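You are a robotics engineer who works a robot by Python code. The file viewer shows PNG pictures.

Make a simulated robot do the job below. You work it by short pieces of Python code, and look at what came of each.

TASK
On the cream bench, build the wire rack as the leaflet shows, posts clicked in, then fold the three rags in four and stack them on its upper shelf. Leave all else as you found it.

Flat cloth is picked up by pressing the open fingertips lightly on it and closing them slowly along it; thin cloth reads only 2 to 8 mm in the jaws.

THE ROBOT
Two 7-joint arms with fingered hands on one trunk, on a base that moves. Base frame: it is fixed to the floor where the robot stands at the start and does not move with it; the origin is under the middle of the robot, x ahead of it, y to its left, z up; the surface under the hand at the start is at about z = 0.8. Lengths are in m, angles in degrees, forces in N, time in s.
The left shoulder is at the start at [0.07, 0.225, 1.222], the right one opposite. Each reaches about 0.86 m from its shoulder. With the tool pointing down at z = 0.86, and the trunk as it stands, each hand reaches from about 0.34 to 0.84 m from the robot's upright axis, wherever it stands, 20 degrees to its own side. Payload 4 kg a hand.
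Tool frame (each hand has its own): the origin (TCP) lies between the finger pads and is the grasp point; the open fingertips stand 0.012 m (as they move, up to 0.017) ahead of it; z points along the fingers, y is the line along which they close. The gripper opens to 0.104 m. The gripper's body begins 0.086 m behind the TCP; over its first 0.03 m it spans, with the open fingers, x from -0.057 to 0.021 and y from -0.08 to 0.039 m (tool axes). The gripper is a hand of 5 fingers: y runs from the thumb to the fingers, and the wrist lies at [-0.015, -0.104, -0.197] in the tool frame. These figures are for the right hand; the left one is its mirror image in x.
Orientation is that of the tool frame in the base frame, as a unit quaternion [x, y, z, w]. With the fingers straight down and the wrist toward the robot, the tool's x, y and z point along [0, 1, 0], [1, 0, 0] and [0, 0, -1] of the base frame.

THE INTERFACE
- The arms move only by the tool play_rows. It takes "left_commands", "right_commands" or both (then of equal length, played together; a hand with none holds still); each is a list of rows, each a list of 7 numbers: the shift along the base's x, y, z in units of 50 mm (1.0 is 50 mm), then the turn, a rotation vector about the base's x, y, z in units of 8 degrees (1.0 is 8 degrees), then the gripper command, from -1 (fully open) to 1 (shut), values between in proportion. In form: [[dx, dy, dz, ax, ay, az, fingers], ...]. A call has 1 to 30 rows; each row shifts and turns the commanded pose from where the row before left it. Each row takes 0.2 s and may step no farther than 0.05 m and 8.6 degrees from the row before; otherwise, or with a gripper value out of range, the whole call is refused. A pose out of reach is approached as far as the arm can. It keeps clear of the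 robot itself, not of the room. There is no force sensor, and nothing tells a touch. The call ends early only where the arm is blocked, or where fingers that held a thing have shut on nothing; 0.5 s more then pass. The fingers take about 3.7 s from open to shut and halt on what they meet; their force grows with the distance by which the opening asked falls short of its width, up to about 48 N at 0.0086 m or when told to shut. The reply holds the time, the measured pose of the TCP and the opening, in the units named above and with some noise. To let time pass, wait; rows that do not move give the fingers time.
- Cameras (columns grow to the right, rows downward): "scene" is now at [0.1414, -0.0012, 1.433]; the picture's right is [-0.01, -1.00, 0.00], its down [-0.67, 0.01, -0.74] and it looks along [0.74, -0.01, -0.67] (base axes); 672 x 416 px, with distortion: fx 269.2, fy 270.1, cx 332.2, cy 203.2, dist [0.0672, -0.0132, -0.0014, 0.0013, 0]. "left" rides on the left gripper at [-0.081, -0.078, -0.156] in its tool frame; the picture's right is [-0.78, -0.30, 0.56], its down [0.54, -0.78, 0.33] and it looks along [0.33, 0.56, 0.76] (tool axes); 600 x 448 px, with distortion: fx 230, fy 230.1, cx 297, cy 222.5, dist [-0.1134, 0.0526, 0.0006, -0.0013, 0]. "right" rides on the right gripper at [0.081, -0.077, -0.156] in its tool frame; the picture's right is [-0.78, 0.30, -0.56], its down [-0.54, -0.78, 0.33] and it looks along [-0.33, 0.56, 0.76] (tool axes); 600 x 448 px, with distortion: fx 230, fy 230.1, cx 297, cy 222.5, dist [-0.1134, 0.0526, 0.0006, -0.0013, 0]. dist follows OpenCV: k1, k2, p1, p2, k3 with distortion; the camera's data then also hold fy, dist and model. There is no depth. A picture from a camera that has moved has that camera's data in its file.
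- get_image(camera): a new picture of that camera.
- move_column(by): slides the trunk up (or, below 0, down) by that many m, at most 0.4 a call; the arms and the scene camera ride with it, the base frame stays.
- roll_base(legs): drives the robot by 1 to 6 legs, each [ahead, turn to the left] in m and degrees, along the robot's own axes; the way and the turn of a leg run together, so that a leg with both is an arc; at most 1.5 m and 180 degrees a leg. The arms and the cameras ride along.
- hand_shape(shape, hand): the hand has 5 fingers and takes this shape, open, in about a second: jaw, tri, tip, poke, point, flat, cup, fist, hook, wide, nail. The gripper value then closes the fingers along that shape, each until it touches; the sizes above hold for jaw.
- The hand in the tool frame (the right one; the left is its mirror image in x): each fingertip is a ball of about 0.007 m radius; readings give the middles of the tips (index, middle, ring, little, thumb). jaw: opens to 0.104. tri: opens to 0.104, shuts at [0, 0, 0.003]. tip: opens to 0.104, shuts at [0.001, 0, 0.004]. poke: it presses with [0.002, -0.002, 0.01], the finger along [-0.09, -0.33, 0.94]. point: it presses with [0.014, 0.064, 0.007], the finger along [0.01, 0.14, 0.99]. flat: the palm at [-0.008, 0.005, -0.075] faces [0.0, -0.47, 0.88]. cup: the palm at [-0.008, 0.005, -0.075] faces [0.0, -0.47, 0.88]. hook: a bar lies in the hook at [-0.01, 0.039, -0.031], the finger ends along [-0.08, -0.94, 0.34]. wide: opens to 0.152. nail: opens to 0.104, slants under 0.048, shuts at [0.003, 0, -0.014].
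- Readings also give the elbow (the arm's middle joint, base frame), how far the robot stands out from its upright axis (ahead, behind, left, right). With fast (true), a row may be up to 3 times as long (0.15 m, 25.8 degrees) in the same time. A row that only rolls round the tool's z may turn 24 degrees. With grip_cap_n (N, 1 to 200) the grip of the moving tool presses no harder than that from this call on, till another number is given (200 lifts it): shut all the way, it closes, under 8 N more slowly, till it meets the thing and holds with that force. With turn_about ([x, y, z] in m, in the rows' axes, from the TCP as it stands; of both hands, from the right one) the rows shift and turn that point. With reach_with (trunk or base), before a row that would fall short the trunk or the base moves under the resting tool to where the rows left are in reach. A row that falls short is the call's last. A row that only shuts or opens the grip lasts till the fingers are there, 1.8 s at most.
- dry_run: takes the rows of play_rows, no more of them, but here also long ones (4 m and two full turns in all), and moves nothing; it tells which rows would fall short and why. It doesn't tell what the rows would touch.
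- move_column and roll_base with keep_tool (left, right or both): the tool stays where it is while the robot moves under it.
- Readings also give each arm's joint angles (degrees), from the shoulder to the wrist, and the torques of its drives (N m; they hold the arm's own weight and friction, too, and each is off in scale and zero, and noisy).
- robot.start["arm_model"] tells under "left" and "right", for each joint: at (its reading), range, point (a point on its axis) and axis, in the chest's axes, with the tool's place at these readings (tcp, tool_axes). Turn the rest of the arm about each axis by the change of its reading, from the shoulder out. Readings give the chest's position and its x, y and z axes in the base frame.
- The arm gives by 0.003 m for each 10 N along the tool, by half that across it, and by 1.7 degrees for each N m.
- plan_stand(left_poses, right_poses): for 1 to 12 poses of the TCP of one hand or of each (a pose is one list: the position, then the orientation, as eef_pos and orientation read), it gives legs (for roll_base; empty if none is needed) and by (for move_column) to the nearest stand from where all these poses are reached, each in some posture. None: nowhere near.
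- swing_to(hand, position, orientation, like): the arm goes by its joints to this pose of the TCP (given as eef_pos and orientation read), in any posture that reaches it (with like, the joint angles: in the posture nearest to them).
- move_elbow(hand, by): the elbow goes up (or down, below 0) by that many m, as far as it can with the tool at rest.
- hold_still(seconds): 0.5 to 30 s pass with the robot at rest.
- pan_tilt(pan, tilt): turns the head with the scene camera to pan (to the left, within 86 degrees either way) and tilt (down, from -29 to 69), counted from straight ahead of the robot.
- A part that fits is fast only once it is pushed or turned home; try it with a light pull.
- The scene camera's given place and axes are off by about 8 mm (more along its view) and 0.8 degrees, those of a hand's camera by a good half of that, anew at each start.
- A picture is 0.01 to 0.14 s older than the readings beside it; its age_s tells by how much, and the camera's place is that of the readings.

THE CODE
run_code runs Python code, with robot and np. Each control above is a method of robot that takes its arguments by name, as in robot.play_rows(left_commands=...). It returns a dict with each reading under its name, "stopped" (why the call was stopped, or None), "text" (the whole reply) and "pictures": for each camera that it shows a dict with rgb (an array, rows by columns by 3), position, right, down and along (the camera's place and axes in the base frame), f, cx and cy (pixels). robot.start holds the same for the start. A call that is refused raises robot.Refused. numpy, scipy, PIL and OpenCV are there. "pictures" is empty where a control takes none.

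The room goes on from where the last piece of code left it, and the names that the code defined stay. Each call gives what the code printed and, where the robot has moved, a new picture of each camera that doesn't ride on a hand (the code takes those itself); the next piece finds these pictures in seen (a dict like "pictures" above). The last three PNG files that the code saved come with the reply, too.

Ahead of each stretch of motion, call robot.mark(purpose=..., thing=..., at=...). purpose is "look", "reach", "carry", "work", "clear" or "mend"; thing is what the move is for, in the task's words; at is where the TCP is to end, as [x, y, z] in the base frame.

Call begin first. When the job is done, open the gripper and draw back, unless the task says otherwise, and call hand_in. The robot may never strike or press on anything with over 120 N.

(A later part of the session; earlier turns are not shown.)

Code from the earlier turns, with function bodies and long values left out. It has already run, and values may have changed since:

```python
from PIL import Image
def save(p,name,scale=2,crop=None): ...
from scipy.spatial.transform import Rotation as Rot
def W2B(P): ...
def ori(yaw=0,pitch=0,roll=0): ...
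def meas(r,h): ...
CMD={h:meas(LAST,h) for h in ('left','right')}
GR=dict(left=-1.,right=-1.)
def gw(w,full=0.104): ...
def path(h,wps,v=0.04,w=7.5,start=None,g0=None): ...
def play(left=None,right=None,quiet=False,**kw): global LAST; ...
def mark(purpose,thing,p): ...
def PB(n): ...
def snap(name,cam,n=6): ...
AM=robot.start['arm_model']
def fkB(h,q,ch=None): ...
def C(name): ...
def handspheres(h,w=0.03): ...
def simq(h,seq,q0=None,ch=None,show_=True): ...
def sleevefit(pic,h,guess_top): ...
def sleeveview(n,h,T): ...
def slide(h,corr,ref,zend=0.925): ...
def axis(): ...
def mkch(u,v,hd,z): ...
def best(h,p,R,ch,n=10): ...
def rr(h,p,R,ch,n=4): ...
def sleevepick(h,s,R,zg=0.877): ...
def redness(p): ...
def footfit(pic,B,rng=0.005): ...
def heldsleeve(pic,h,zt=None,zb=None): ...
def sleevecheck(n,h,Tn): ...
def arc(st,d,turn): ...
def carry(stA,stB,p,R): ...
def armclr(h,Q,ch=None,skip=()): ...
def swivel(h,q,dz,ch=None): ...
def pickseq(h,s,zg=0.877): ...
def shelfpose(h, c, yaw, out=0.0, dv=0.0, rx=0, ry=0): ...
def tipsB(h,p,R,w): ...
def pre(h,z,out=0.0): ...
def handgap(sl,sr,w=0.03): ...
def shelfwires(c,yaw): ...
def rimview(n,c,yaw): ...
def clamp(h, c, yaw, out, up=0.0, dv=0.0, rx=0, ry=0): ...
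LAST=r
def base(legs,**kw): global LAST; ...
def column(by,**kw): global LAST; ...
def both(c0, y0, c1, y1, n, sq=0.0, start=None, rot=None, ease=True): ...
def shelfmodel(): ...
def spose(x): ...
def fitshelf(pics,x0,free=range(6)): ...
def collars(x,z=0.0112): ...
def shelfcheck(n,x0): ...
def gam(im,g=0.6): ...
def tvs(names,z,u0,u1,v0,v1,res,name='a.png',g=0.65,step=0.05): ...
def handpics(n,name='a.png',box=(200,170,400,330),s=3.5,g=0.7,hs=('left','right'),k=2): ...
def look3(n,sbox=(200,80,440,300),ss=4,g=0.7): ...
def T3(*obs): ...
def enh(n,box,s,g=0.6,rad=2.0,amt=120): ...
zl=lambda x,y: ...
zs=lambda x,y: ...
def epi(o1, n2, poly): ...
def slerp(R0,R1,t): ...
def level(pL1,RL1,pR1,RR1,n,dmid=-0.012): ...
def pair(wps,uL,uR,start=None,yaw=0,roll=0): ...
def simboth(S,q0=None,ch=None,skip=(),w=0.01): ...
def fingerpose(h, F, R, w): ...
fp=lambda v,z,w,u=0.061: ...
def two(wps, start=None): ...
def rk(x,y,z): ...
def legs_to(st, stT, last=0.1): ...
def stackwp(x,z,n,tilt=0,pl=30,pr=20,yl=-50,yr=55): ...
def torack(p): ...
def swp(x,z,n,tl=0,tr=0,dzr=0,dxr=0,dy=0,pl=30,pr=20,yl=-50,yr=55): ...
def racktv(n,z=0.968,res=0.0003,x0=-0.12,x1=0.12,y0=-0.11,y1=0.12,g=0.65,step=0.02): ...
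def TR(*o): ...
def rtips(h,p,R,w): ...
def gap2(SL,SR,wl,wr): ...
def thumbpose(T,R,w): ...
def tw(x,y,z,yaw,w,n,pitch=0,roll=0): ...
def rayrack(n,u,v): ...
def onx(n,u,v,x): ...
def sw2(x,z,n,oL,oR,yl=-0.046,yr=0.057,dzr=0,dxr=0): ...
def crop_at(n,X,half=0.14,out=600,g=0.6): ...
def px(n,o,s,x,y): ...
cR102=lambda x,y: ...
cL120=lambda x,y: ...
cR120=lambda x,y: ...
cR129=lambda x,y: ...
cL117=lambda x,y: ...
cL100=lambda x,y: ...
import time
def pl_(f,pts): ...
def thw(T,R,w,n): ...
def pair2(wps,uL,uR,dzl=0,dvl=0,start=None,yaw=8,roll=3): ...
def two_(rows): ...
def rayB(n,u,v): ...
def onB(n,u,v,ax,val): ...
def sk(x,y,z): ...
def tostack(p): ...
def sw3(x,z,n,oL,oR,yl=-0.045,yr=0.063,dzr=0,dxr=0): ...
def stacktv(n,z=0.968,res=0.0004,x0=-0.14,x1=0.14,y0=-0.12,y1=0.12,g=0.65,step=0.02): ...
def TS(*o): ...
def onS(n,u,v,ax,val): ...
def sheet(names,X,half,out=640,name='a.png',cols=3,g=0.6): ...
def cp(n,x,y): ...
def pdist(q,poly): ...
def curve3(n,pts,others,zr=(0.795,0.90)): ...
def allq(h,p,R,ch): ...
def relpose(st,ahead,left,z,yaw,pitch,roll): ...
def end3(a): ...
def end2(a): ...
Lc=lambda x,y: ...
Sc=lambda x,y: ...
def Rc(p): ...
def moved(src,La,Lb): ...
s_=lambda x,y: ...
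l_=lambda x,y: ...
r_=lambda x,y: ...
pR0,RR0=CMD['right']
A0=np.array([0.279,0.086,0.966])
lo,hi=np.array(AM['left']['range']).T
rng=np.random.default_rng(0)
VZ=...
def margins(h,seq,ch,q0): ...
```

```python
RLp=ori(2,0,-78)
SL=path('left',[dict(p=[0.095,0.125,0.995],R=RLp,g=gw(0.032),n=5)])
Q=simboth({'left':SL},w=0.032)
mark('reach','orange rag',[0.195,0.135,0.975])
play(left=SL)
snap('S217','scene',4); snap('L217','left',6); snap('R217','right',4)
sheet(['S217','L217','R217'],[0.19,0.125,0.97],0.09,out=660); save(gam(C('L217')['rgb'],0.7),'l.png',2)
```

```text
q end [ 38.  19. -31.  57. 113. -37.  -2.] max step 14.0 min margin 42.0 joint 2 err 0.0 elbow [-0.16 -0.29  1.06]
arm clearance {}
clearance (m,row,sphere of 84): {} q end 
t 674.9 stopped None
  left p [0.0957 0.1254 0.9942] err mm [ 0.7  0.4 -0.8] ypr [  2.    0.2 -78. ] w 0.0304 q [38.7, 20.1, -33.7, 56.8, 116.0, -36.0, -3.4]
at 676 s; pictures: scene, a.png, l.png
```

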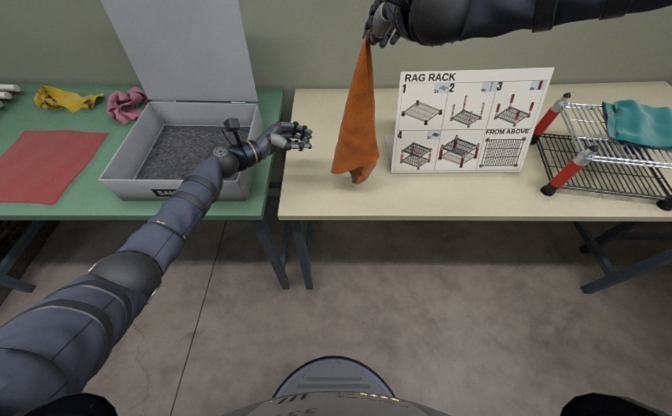

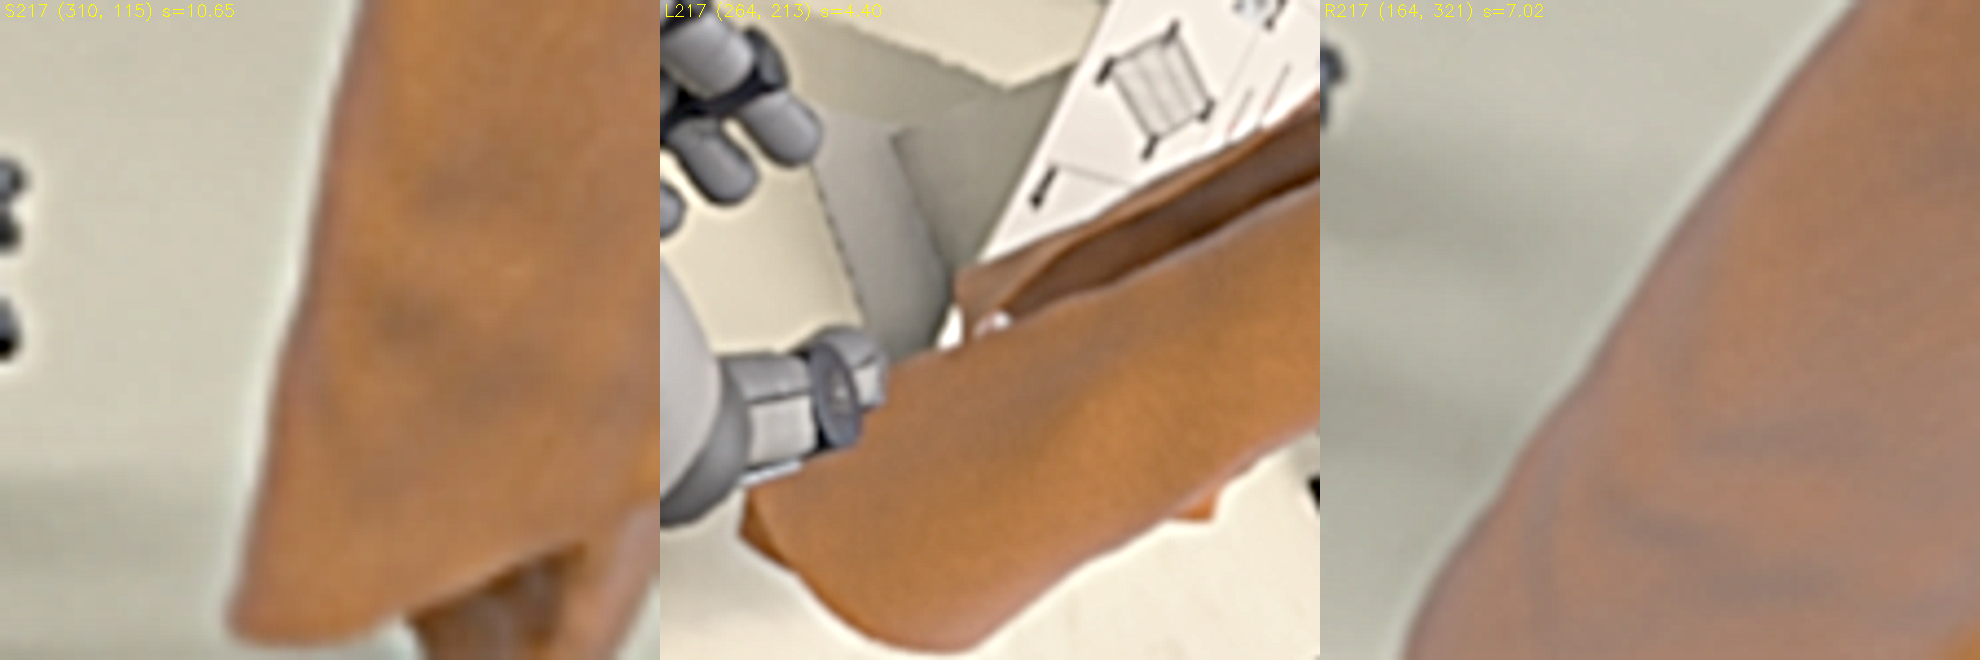

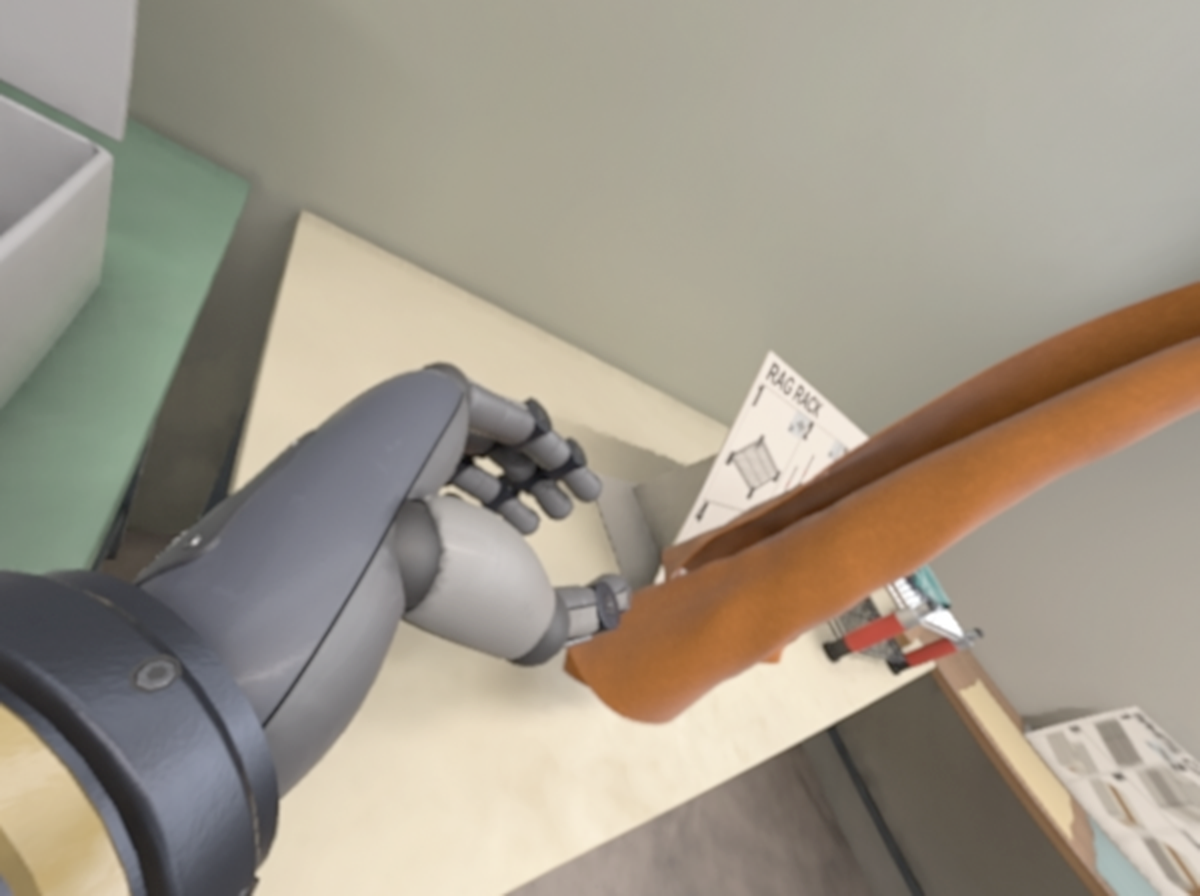

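```python
Image.fromarray(np.hstack([enh('L217',(315,240,395,310),12,0.55,amt=100),enh('L216',(325,250,405,320),12,0.55,amt=100)])).save('a.png')
for n in ('L216','L217','R216','R217'): print(n,W2B(np.array(C(n)['position'])))
Image.fromarray(np.hstack([enh('R215',(185,335,245,395),10,0.55,amt=100),enh('R216',(185,335,245,395),10,0.55,amt=100),enh('R217',(185,335,245,395),10,0.55,amt=100)])).save('b.png')
```

```text
L216 [-0.0662 -0.0335  1.2317]
L217 [-0.0349  0.0458  1.1061]
R216 [ 0.1871 -0.0398  1.3691]
R217 [ 0.1872 -0.0398  1.3691]
at 676 s; pictures: a.png, b.png
```

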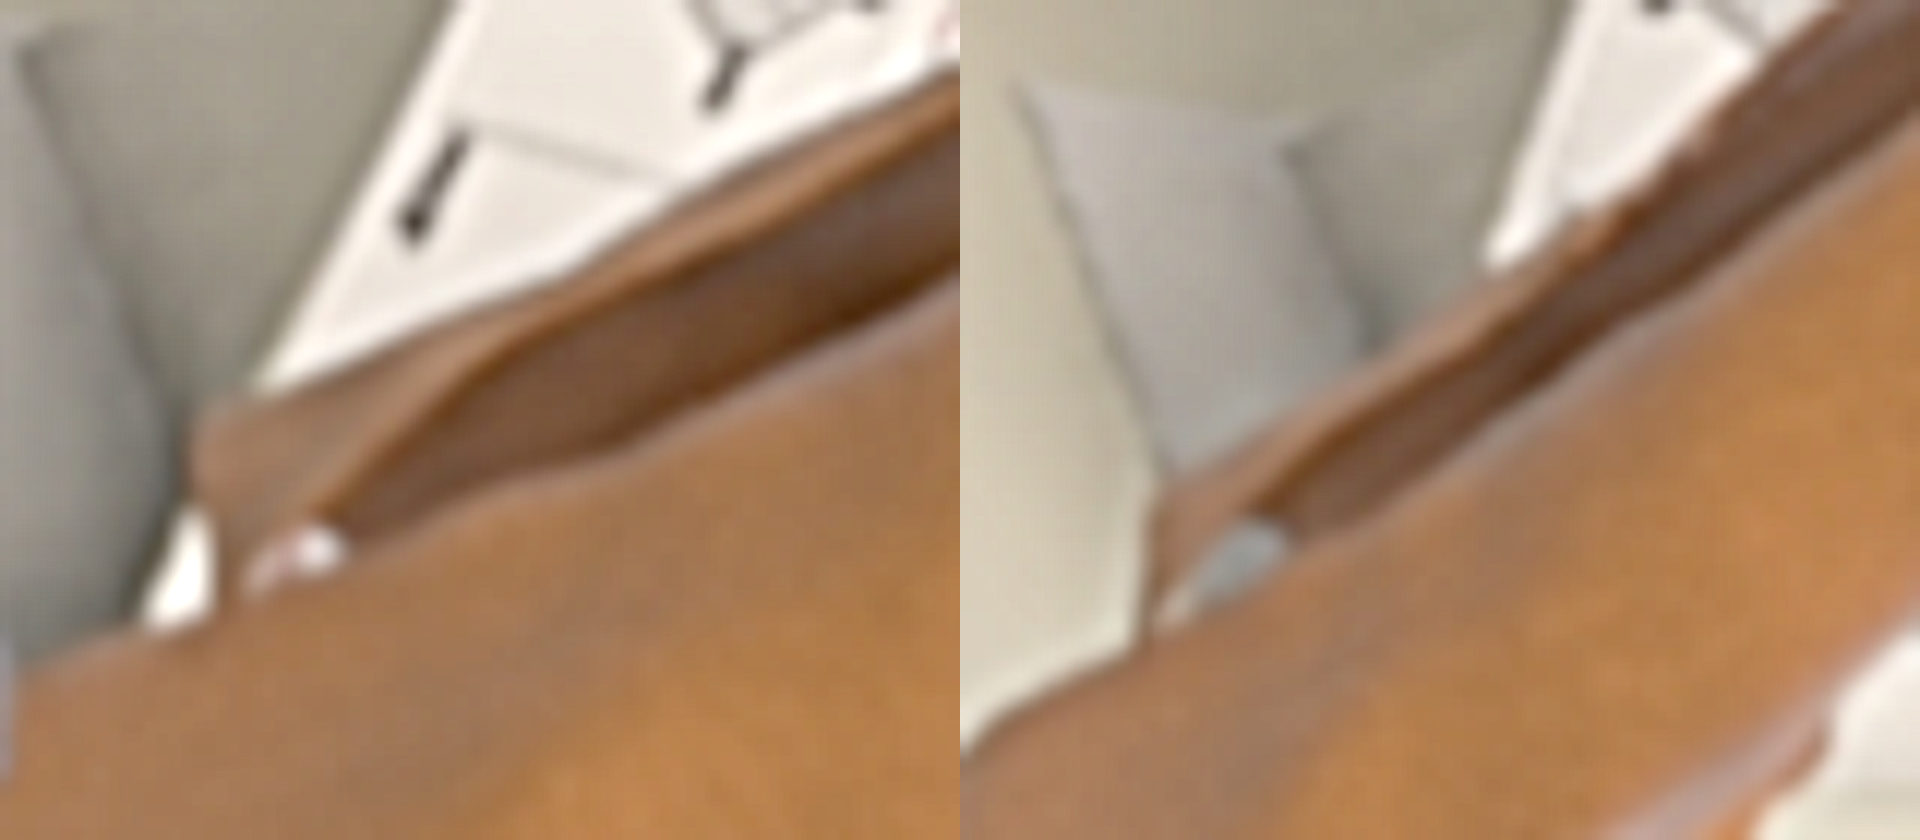

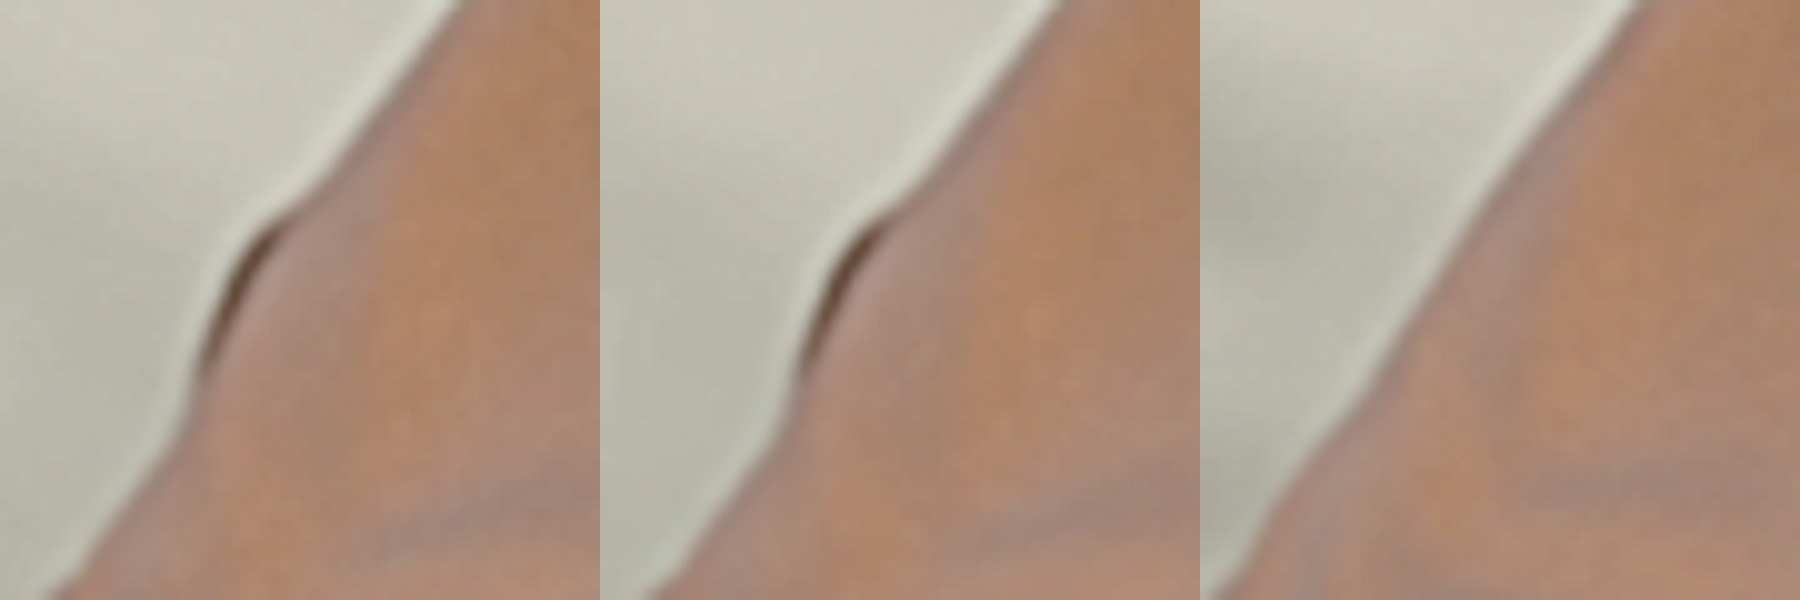

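```python
def edge_u():
    im=robot.get_image(camera='scene')['pictures']['scene']['rgb'].astype(float); row=im[165,320:400]; m=(row[:,0]-row[:,2])/(row.sum(1)+1); m=np.clip((m-0.12)/0.15,0,1); return round(float((m*np.arange(80)).sum()/m.sum()),2)
print(edge_u())
r=robot.hold_still(seconds=3); LAST=r
print([edge_u() for i in range(5)], r['time'])
snap('S218','scene',4); snap('L218','left',8); snap('R218','right',4)
Image.fromarray(enh('L218',(270,215,430,375),7,0.55,amt=100)).save('a.png')
```

```text
33.09
[32.85, 32.86, 32.93, 32.97, 32.92] 678.8
at 679 s; pictures: scene, a.png
```

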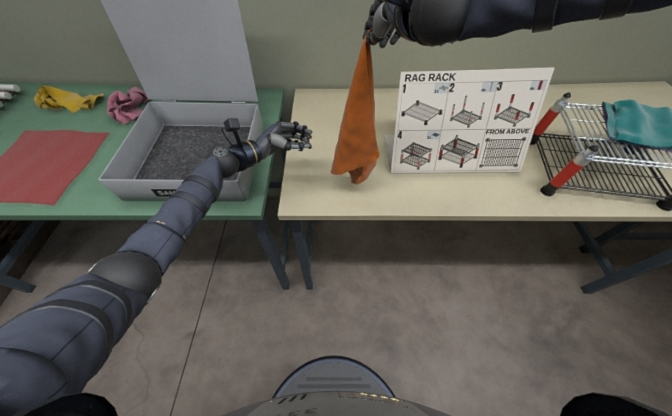

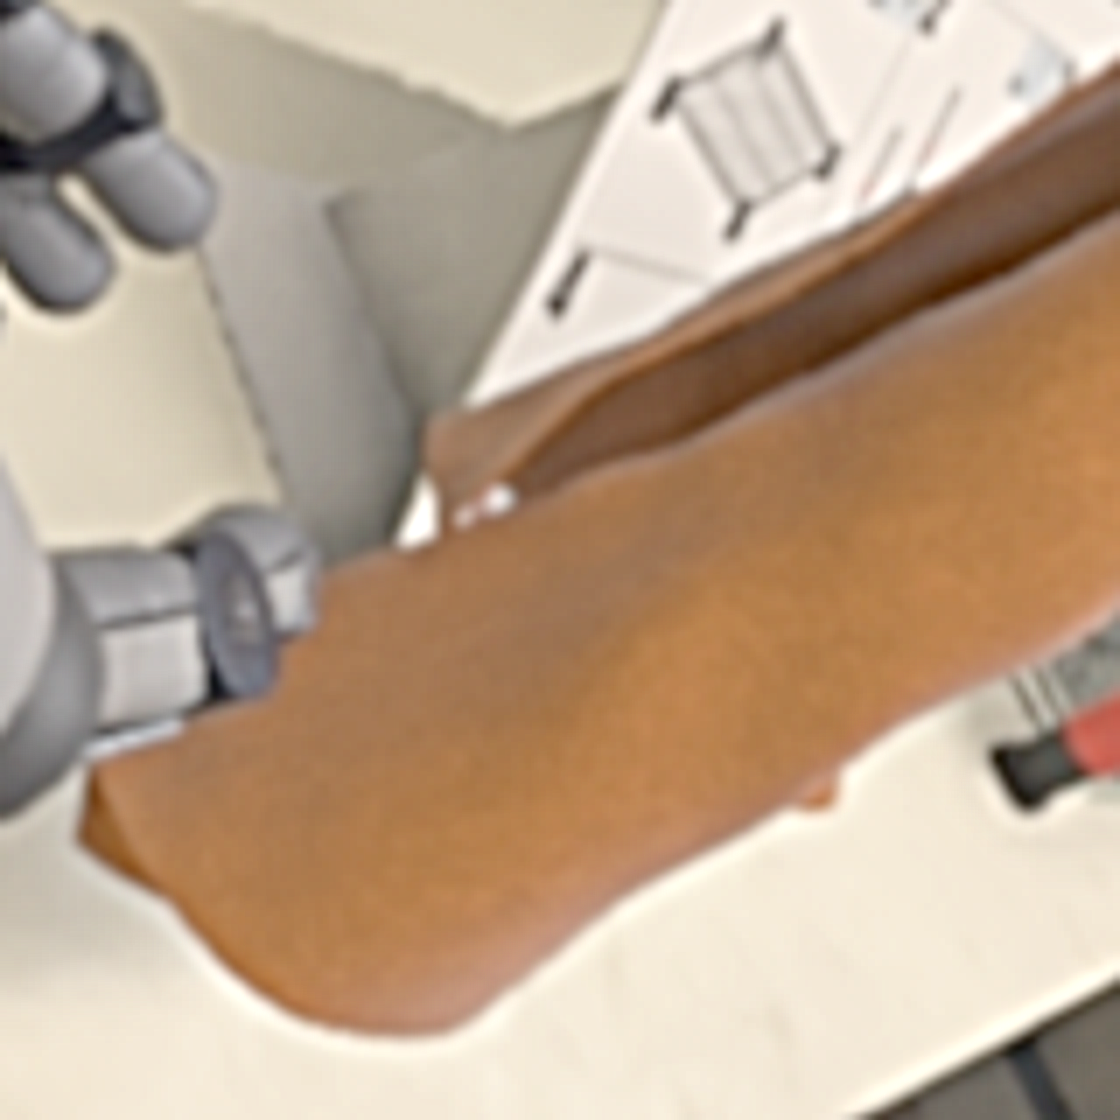

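```python
q_=lambda x,y:('L218',270+x/7,215+y/7); w_=lambda x,y:('L216',325+(x-960)/12,250+y/12)
P0=meas(LAST,'right')[0]
for nm,q in [('tip?',(445,540)),('silh',(428,425)),('hem1',(500,470)),('hem2',(580,400)),('hem3',(700,335)),('hem4',(850,250)),('bulge',(530,505)),('bulge2',(700,440))]:
    o,d=rayB(*q_(*q)); print(nm,[( (o+d*(u-o[0])/d[0]).round(3).tolist(), round(np.linalg.norm(o+d*(u-o[0])/d[0]-P0),3)) for u in (0.18,0.20,0.22)])
print('silh',T3(q_(428,425),w_(1158,505)))
print('tip',T3(q_(445,540),w_(1145,640)))
H216=[w_(*q)[1:] for q in [(1150,625),(1200,560),(1260,505),(1330,440),(1450,360),(1600,240)]]
for q in [(460,510),(500,470),(580,400),(700,335)]: print(epi(q_(*q),'L216',H216))
print('bottom', T3(q_(80,838),('S218',355,184)), T3(q_(830,808),('R218',*r_(1635,468)[1:])))
Image.fromarray(np.hstack([enh('S218',(325,130,390,195),12,0.6,amt=100),enh('R218',(170,340,280,450),780/110,0.6,amt=100)])).save('a.png')
```

```text
tip? [([0.18, 0.121, 0.967], np.float64(0.284)), ([0.2, 0.128, 0.954], np.float64(0.295)), ([0.22, 0.135, 0.941], np.float64(0.307))]
silh [([0.18, 0.139, 0.972], np.float64(0.281)), ([0.2, 0.148, 0.96], np.float64(0.292)), ([0.22, 0.156, 0.947], np.float64(0.304))]
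hem1 [([0.18, 0.126, 0.981], np.float64(0.271)), ([0.2, 0.134, 0.97], np.float64(0.28)), ([0.22, 0.141, 0.958], np.float64(0.291))]
hem2 [([0.18, 0.128, 0.999], np.float64(0.254)), ([0.2, 0.136, 0.989], np.float64(0.261)), ([0.22, 0.144, 0.979], np.float64(0.27))]
hem3 [([0.18, 0.127, 1.021], np.float64(0.232)), ([0.2, 0.134, 1.013], np.float64(0.237)), ([0.22, 0.142, 1.005], np.float64(0.244))]
hem4 [([0.18, 0.125, 1.046], np.float64(0.207)), ([0.2, 0.132, 1.041], np.float64(0.21)), ([0.22, 0.14, 1.035], np.float64(0.214))]
bulge [([0.18, 0.119, 0.984], np.float64(0.268)), ([0.2, 0.126, 0.972], np.float64(0.276)), ([0.22, 0.132, 0.961], np.float64(0.287))]
bulge2 [([0.18, 0.114, 1.014], np.float64(0.238)), ([0.2, 0.12, 1.005], np.float64(0.244)), ([0.22, 0.126, 0.996], np.float64(0.251))]
silh (array([0.2034, 0.1466, 0.9562]), [[0.0, 2.3], [-0.1, -1.7]])
tip (array([0.189 , 0.1223, 0.9598]), [[-0.2, 2.2], [0.1, -1.6]])
(array([0.2042, 0.1328, 0.9564]), np.float64(0.2))
(array([0.2127, 0.1383, 0.9623]), np.float64(0.0))
(array([0.2245, 0.1454, 0.9767]), np.float64(0.2))
(array([0.2311, 0.1459, 1.0007]), np.float64(0.0))
bottom (array([0.2385, 0.1267, 0.8031]), [[0.2, -0.3], [-0.1, 0.1]]) (array([0.2804, 0.0754, 0.9617]), [[-0.5, -2.9], [-0.7, 3.1]])
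at 679 s; pictures: a.png
```

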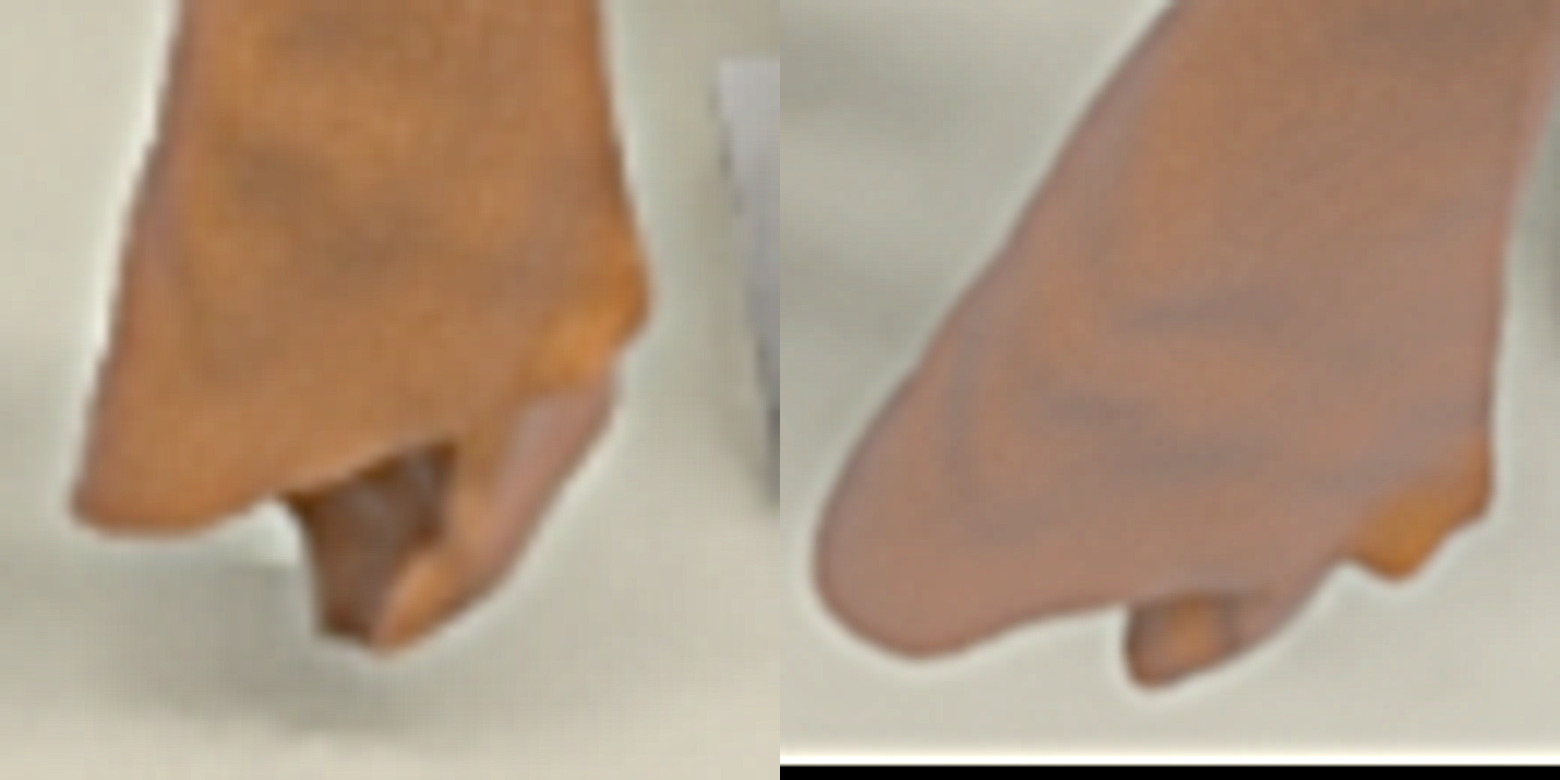

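```python
pR0,RR0=CMD['right']; A0=np.array([0.274,0.089,0.975])
pR1=np.array([0.155,0.085,1.25]); RR1=ori(-52,22,18)
A1=pR1+Rot.from_euler('z',-44,degrees=True).apply(A0-pR0); print(A1)
RL1=ori(-30,0,52)
SR=path('right',[dict(p=pR1,R=RR1,n=18)])
pre=A1-RL1.apply([0,0,0.06])+[0.0,-0.015,0]
SL=path('left',[dict(p=[0.05,0.02,1.01],R=ori(-10,0,-45),n=5),dict(p=[0.10,-0.07,1.02],R=ori(-22,0,5),n=7),dict(p=pre,R=RL1,n=7)])
Q=simboth({'left':SL,'right':SR},w=0.03); print(Q['left'][::3].round(0).tolist()); print(min(gap2(SL,SR,0.03,0.003)))
SL2=path('left',[dict(p=A1,n=3)],start=SL[-1][:2]); Q2=simq('left',SL2,Q['left'][-1])
# spread
CM0=dict(CMD); CMD['left']=SL2[-1][:2]; CMD['right']=SR[-1][:2]
S3=level([0.05,0.03,1.14],ori(-105,-5,20),[0.315,0.0,1.14],ori(20,15,8),14); CMD.update(CM0)
Q3=simboth(S3,q0={'left':Q2,'right':Q['right']}); print(min(gap2(S3['left'],S3['right'],0.003,0.003)))
for st in [(0.166,-0.567,-16,1.297),(0.172,-0.535,-18,1.297),(0.175,-0.53,-25,1.297)]:
    ch=mkch(*st); print(st)
    for o in [(-125,-8,20),(-135,-8,20),(-125,0,15)]:
        seq=path('left',[dict(p=[0.045,v,z],R=ori(*o),n=3) for i,(v,z) in enumerate(VZ)],w=20,start=S3['left'][-1][:2])
        Qx,m,j,e=margins('left',seq,ch,Q3['left'][-1]); print('  L',o,m,j,e,Qx[6].round(0),Qx[15].round(0),Qx[-1].round(0),np.abs(np.diff(Qx[3:],axis=0)).max().round(0))
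    seq=path('right',[dict(p=[0.32,v,z],R=ori(8,20 if i<6 else 45,3),n=3) for i,(v,z) in enumerate(VZ)],w=20,start=S3['right'][-1][:2])
    Qx,m,j,e=margins('right',seq,ch,Q3['right'][-1]); print('  R',m,j,e,Qx[6].round(0),Qx[15].round(0),Qx[-1].round(0),end=' '); armclr('right',Qx,ch)
```

```text
[0.179  0.0465 0.98  ]
q end [ 72.  -5. -96.  82.  14. -99.  39.] max step 10.0 min margin 16.0 joint 6 err 0.0 elbow [-0.01 -0.18  1.19]
arm clearance {}
clearance (m,row,sphere of 84): {} q end 
q end [ 121.   -6. -118.   75.   71.  -92.  130.] max step 3.0 min margin 17.0 joint 2 err 0.0 elbow [ 0.34 -0.21  1.46]
arm clearance {}
clearance (m,row,sphere of 84): {} q end 
gap 0.081 19 18
[[39.0, 20.0, -34.0, 57.0, 116.0, -36.0, -3.0], [41.0, 38.0, -48.0, 81.0, 96.0, -34.0, 20.0], [47.0, 46.0, -55.0, 98.0, 73.0, -44.0, 38.0], [52.0, 43.0, -61.0, 111.0, 50.0, -62.0, 50.0], [59.0, 35.0, -71.0, 119.0, 35.0, -84.0, 52.0], [66.0, 17.0, -82.0, 107.0, 24.0, -95.0, 48.0], [71.0, 1.0, -93.0, 89.0, 16.0, -99.0, 41.0]]
(0.081, 78, 78)
q end [ 70.   1. -98.  78.  12. -90.  39.] max step 3.0 min margin 19.0 joint 6 err 0.0 elbow [-0.04 -0.19  1.18]
q end [ 89.  40. -81.  85. 109. -67. -70.] max step 13.0 min margin 29.0 joint 6 err 0.0 elbow [-0.25 -0.23  1.3 ]
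arm clearance {}
clearance (m,row,sphere of 84): {} q end 
q end [ 129.   48. -138.  118.   48.  -26.   82.] max step 8.0 min margin 9.0 joint 3 err 0.0 elbow [ 0.63 -0.3   1.43]
arm clearance {}
clearance (m,row,sphere of 84): {} q end 
gap 0.111 14 14
(0.111, 78, 74)
(0.166, -0.567, -16, 1.297)
  L (-125, -8, 20) 17 4 0.0 [ 80.  72. -83. 110. 111. -64. -85.] [  78.   30.  -81.   25.  117.  -80. -128.] [  53.   59.  -89.   90.  106.  -40. -105.] 22.0
  L (-135, -8, 20) 5 4 0.002 [ 80.  70. -82. 106. 115. -70. -96.] [  79.   21.  -81.    7.  117.  -88. -144.] [  54.   57.  -88.   86.  110.  -48. -117.] 23.0
  L (-125, 0, 15) 5 4 0.005 [ 78.  70. -81. 103. 121. -69. -88.] [  79.   22.  -80.    7.  121.  -87. -133.] [  51.   56.  -84.   81.  118.  -50. -113.] 29.0
  R 4 3 0.0 [ 106.   26. -123.  116.   22.  -49.  105.] [  91.   -7. -143.   43.   54.   -7.   89.] [  46.   24. -106.   80.  -61.  -53.  131.] arm clearance {}
(0.172, -0.535, -18, 1.297)
  L (-125, -8, 20) 26 4 0.0 [ 81.  80. -84. 118. 111. -62. -83.] [  76.   45.  -83.   50.  118.  -73. -118.] [  53.   65.  -93.   98.  105.  -34. -102.] 11.0
  L (-135, -8, 20) 29 4 0.0 [ 80.  78. -83. 115. 115. -68. -94.] [  76.   41.  -83.   42.  119.  -81. -130.] [  53.   64.  -91.   95.  109.  -42. -115.] 13.0
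  L (-125, 0, 15) 24 4 0.0 [ 78.  78. -83. 111. 121. -66. -87.] [  76.   37.  -82.   31.  124.  -85. -123.] [  50.   63.  -88.   90.  119.  -44. -112.] 18.0
  R 16 3 0.0 [ 106.   25. -122.  121.   21.  -53.  107.] [  91.   -2. -131.   54.   38.  -16.   93.] [  48.   23. -113.   84.  -59.  -58.  131.] arm clearance {}
(0.175, -0.53, -25, 1.297)
  L (-125, -8, 20) 21 4 0.0 [ 82.  93. -87. 123. 112. -61. -85.] [  76.   59.  -87.   61.  122.  -69. -116.] [  53.   75.  -99.  102.  110.  -27. -107.] 9.0
  L (-135, -8, 20) 24 4 0.0 [ 82.  91. -86. 120. 117. -66. -96.] [  76.   56.  -87.   55.  123.  -76. -127.] [  53.   74.  -97.   99.  115.  -35. -119.] 10.0
  L (-125, 0, 15) 27 4 0.0 [ 81.  91. -87. 117. 123. -64. -89.] [  75.   53.  -87.   47.  130.  -79. -120.] [  50.   73.  -94.   95.  128.  -37. -119.] 11.0
  R 6 3 0.0 [ 104.   17. -120.  116.   23.  -50.  105.] [  90.  -16. -141.   42.   57.   -8.   85.] [  44.   18. -107.   79.  -63.  -50.  128.] arm clearance {}
at 679 s; pictures: none, as the robot has not moved
```

```python
def ease(h,p1,R1,n,g=None):
    p0,R0=CMD[h]; g=GR[h] if g is None else g
    return [(p0+(np.array(p1)-p0)*s,slerp(R0,R1,s),g) for s in (0.5-0.5*np.cos(np.pi*np.arange(1,n+1)/n))]
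pR1=np.array([0.145,0.085,1.25]); RR1=ori(-58,22,18)
A1=pR1+Rot.from_euler('z',-50,degrees=True).apply(A0-pR0); print(A1)
RL1=ori(-40,0,50)
SR=ease('right',pR1,RR1,16)
pre=A1-RL1.apply([0,0,0.065])+[0.005,-0.02,-0.015]
SL=path('left',[dict(p=[0.045,0.04,1.01],R=ori(-12,0,-48),n=4),dict(p=[0.07,-0.055,1.01],R=ori(-26,0,-5),n=6),dict(p=[0.14,-0.055,1.01],R=ori(-35,0,28),n=5),dict(p=pre,R=RL1,n=4)])
Q=simboth({'left':SL,'right':SR},w=0.03); print(pre,min(gap2(SL,SR,0.03,0.003)))
# clearance of the hand to the rag's axis
Sx=handspheres('left',0.032)
print([round(float((np.linalg.norm((p+R.apply(Sx[:,:3]))[:,:2]-SR[min(i,15)][0][:2],axis=1)-Sx[:,3]).min()),3) for i,(p,R,g) in enumerate(SL)])
mark('reach','orange rag',A1)
play(left=SL,right=SR)
time.sleep(2)
snap('S219','scene',3); snap('L219','left',3); snap('R219','right',3)
sheet(['S219','L219','R219'],A1,0.11,out=660); save(gam(C('L219')['rgb'],0.7),'l.png',2)
```

```text
[0.1649 0.0442 0.98  ]
q end [ 68.   4. -95.  94.   9. -94.  34.] max step 8.0 min margin 21.0 joint 6 err 0.0 elbow [-0.06 -0.19  1.18]
arm clearance {}
clearance (m,row,sphere of 84): {} q end 
q end [ 119.  -11. -118.   66.   73.  -96.  130.] max step 5.0 min margin 12.0 joint 2 err 0.0 elbow [ 0.31 -0.21  1.45]
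arm clearance {}
clearance (m,row,sphere of 84): {} q end 
gap 0.09 21 16
[ 0.208  -0.0078  1.0068] (0.09, 78, 78)
[0.134, 0.138, 0.142, 0.146, 0.152, 0.142, 0.132, 0.125, 0.119, 0.114, 0.112, 0.112, 0.099, 0.091, 0.087, 0.084, 0.087, 0.078, 0.075, 0.078, 0.083]
t 683.6 stopped None
  left p [ 0.2094 -0.0069  1.0064] err mm [ 1.4  0.9 -0.4] ypr [-40.1  -0.1  50.3] w 0.0308 q [70.6, 3.2, -96.8, 93.6, 11.5, -93.6, 36.0]
  right p [0.1453 0.0875 1.2505] err mm [0.3 2.5 0.5] ypr [-58.2  22.4  18.4] w 0.0019 q [113.2, -8.5, -108.5, 66.0, 62.1, -103.0, 127.1]
at 685 s; pictures: scene, a.png, l.png
```

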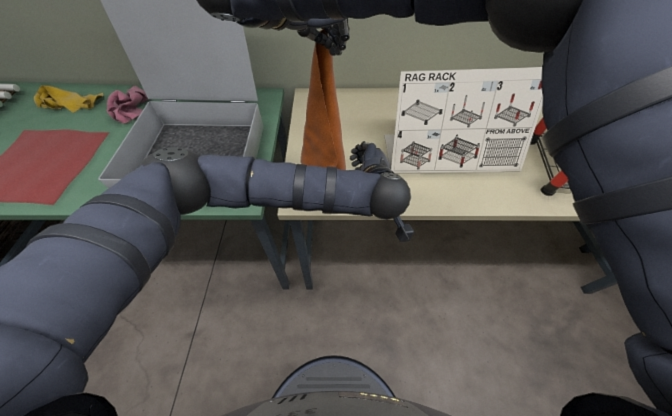

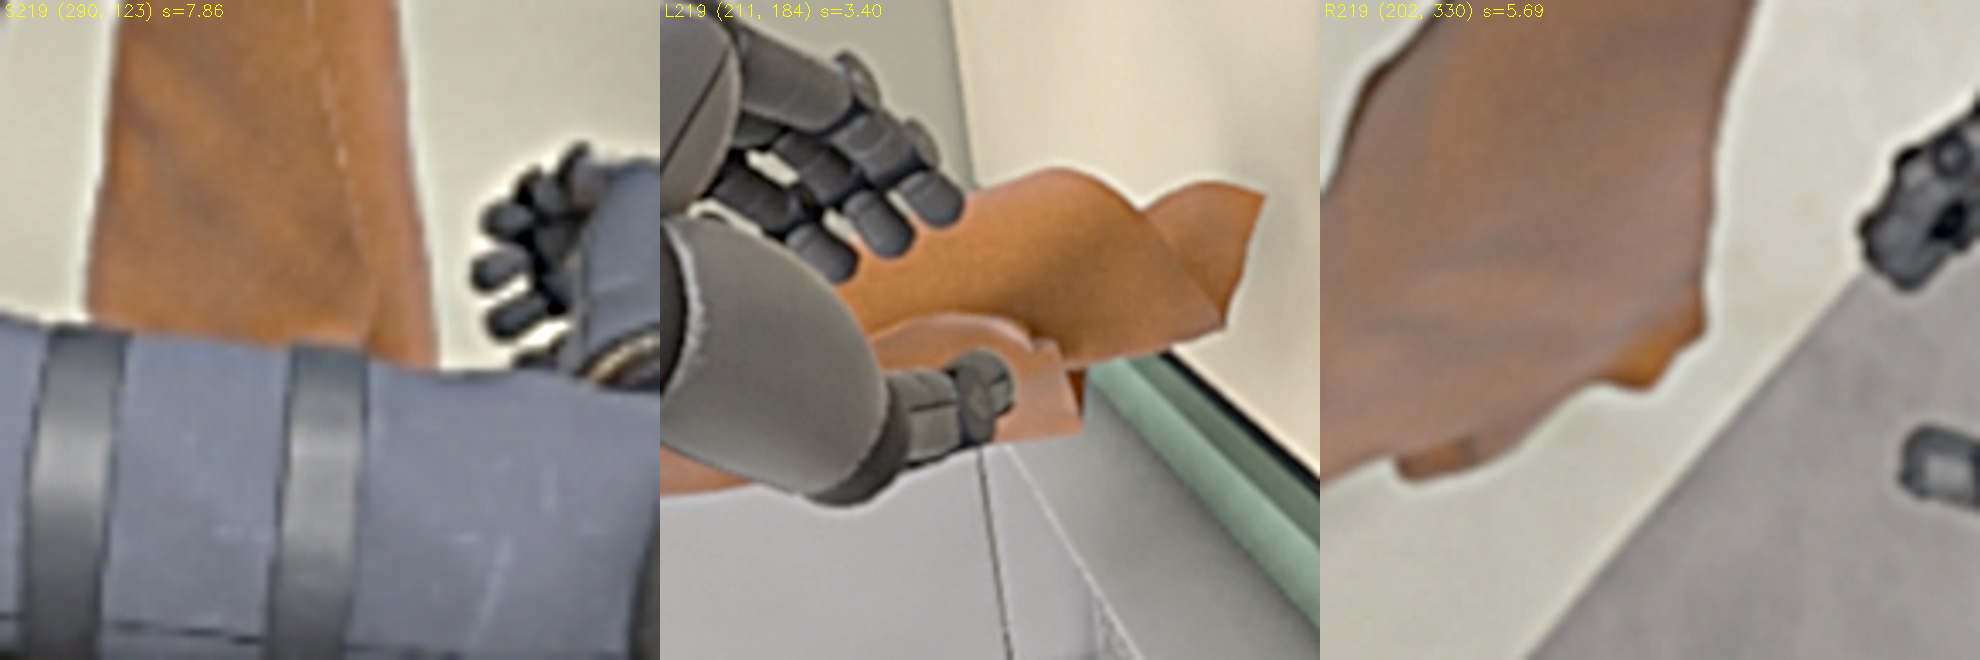

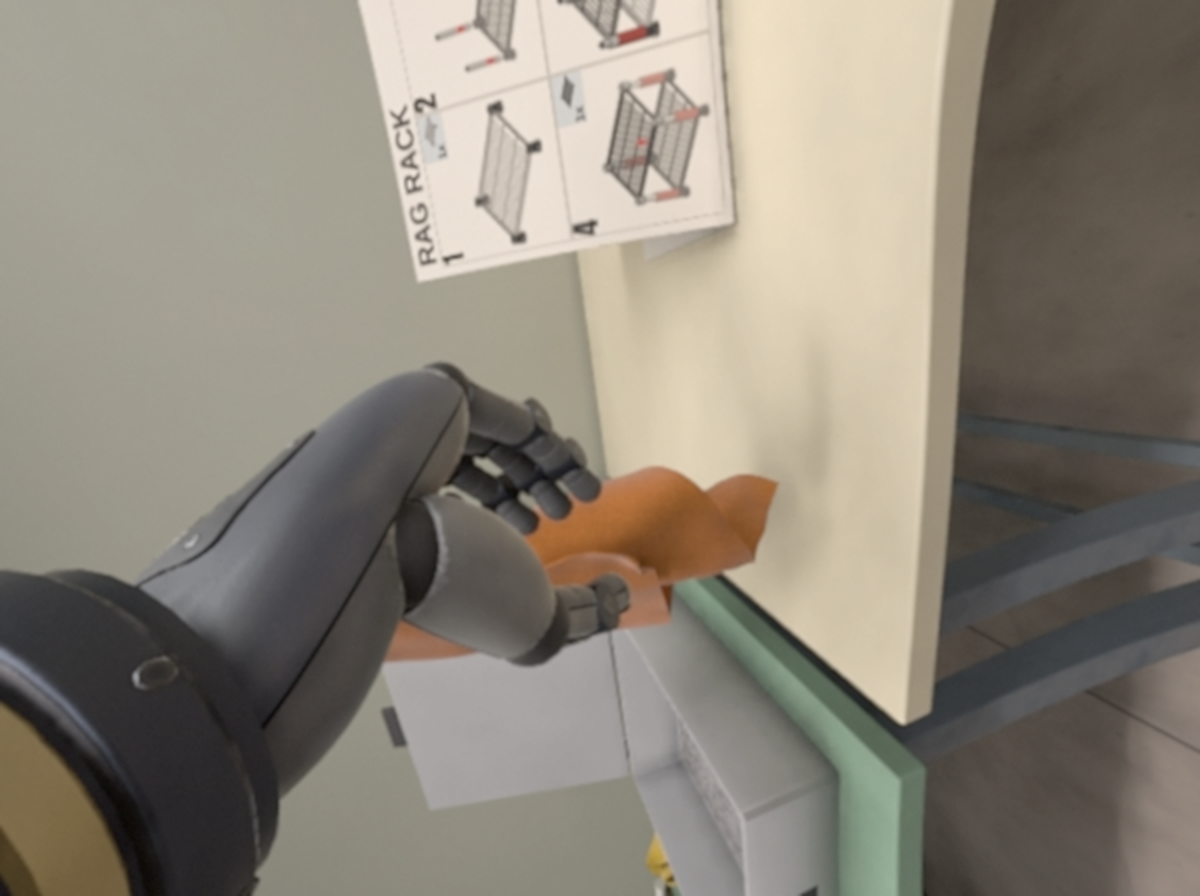

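```python
snap('S220','scene',4); snap('L220','left',6); snap('R220','right',6)
Image.fromarray(np.hstack([enh('L220',(265,245,355,325),11,0.58,amt=100),enh('R220',(225,350,295,420),880/70,0.58,amt=100)])).save('a.png')
print(W2B(np.array(C('L220')['position'])),W2B(np.array(C('R220')['position'])))
```

```text
[ 0.2928 -0.1744  1.0414] [0.0126 0.0396 1.3822]
at 685 s; pictures: a.png
```

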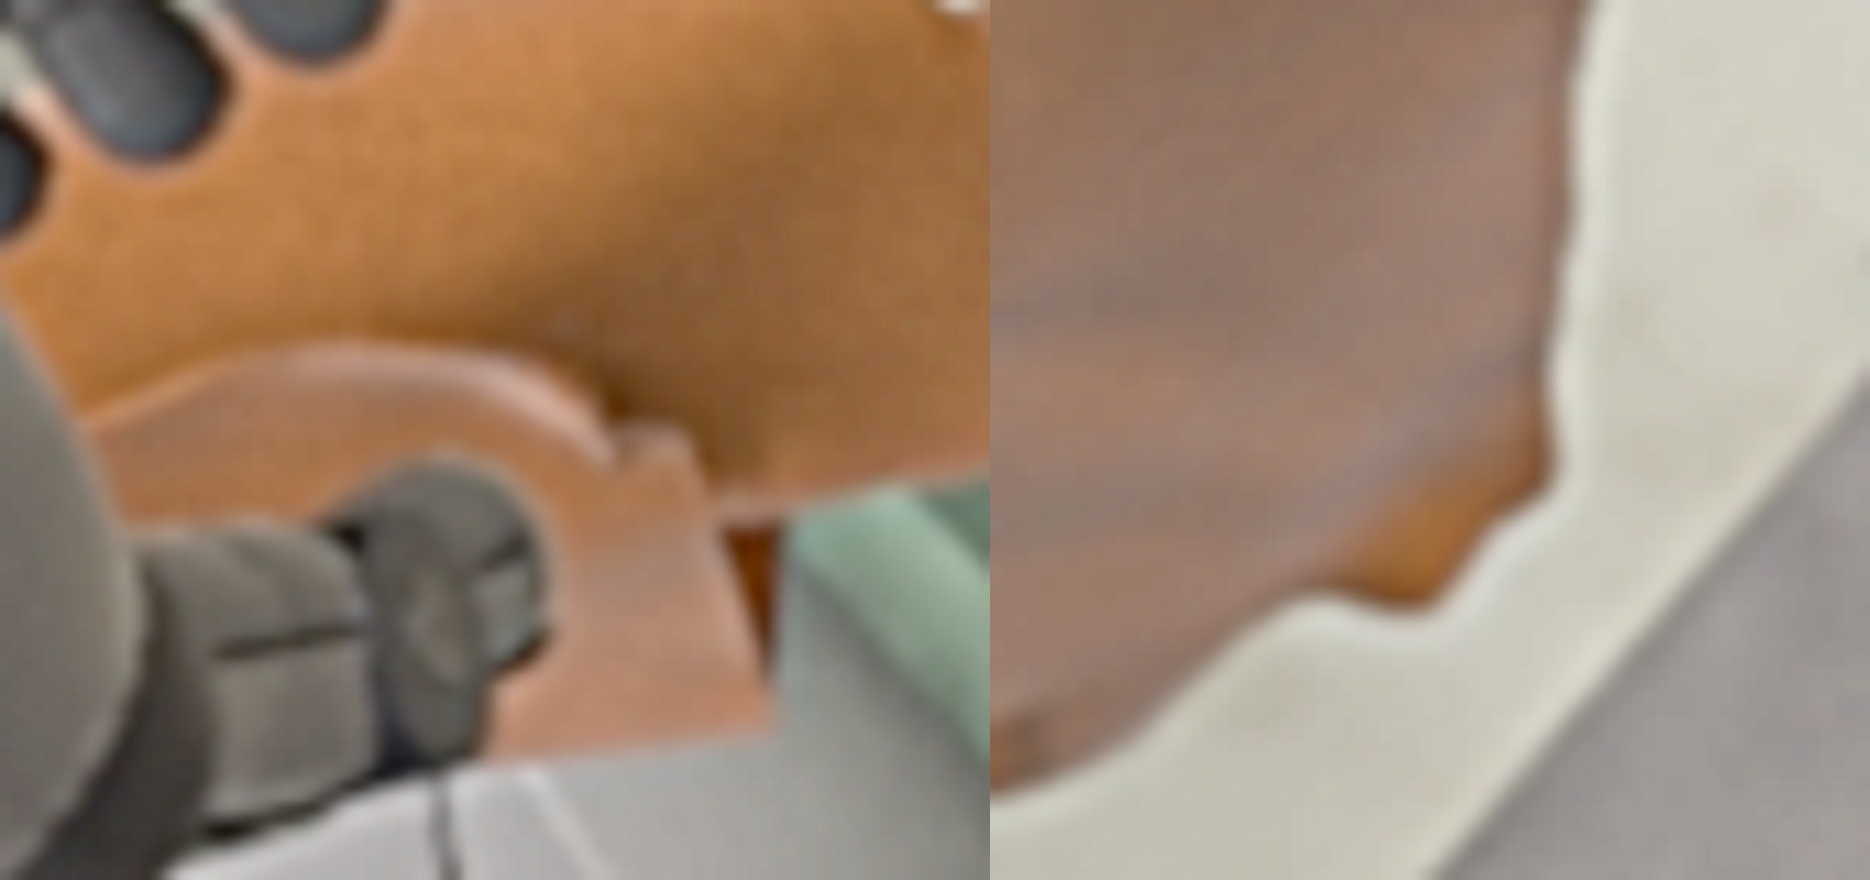

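```python
l_=lambda x,y:('L220',265+x/11,245+y/11); r_=lambda x,y:('R220',225+(x-990)/(880/70),350+y/(880/70))
LP=[l_(*q)[1:] for q in [(0,460),(85,420),(230,355),(340,338),(450,345),(540,360),(590,410),(612,465),(630,430),(685,432),(720,530),(775,720)]]
for nm,q in [('hem1 up',(1575,100)),('hem1',(1548,380)),('ear',(1555,480)),('mid',(1495,540)),('tip',(1425,612)),('notch',(1315,590)),('hem2',(1200,680))]:
    print(nm,epi(r_(*q),'L220',LP))
print(T3(l_(612,465),r_(1425,612)))
print('E',T3(('L220',388,241.5),('R220',202+(1400-1320)/5.69,330+478/5.69)))
print('backfold',epi(('S220',290+432/7.86,123+300/7.86),'L220',[(290,243),(330,233),(350,242)]))
```

```text
hem1 up (array([0.175 , 0.0581, 1.0313]), np.float64(22.3))
hem1 (array([0.1766, 0.0431, 0.997 ]), np.float64(0.0))
ear (array([0.1759, 0.0344, 0.9827]), np.float64(0.2))
mid (array([0.1692, 0.0346, 0.9739]), np.float64(0.0))
tip (array([0.1611, 0.0346, 0.964 ]), np.float64(0.0))
notch (array([0.1538, 0.0458, 0.9589]), np.float64(0.0))
hem2 (array([0.1389, 0.0481, 0.9542]), np.float64(0.3))
(array([0.159 , 0.0348, 0.9701]), [[0.1, 0.1], [0.0, -0.1]])
E (array([0.1467, 0.0818, 0.8333]), [[7.4, 11.8], [4.6, -12.9]])
backfold (array([0.1994, 0.0847, 0.9521]), np.float64(0.0))
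at 685 s; pictures: none, as the robot has not moved
```

```python
Tg=np.array([0.1665,0.0465,0.980]); RL1=ori(-38,0,52)
SL=path('left',[dict(p=Tg-RL1.apply([0,0,0.038])+[0.002,0,-0.004],R=RL1,g=gw(0.036),n=3),dict(p=Tg,n=4)])
Q=simboth({'left':SL},w=0.036)
play(left=SL)
snap('S221','scene',3); snap('L221','left',4); snap('R221','right',4)
sheet(['S221','L221','R221'],Tg,0.06,out=660)
```

```text
q end [ 70.   7. -98.  86.  10. -85.  35.] max step 2.0 min margin 23.0 joint 6 err 0.0 elbow [-0.08 -0.19  1.18]
arm clearance {}
clearance (m,row,sphere of 84): {} q end 
t 687.0 stopped None
  left p [0.1674 0.0473 0.9793] err mm [ 0.9  0.8 -0.7] ypr [-38.3  -0.3  52.2] w 0.0338 q [70.3, 7.0, -98.6, 85.8, 9.9, -84.4, 35.2]
at 689 s; pictures: scene, a.png
```

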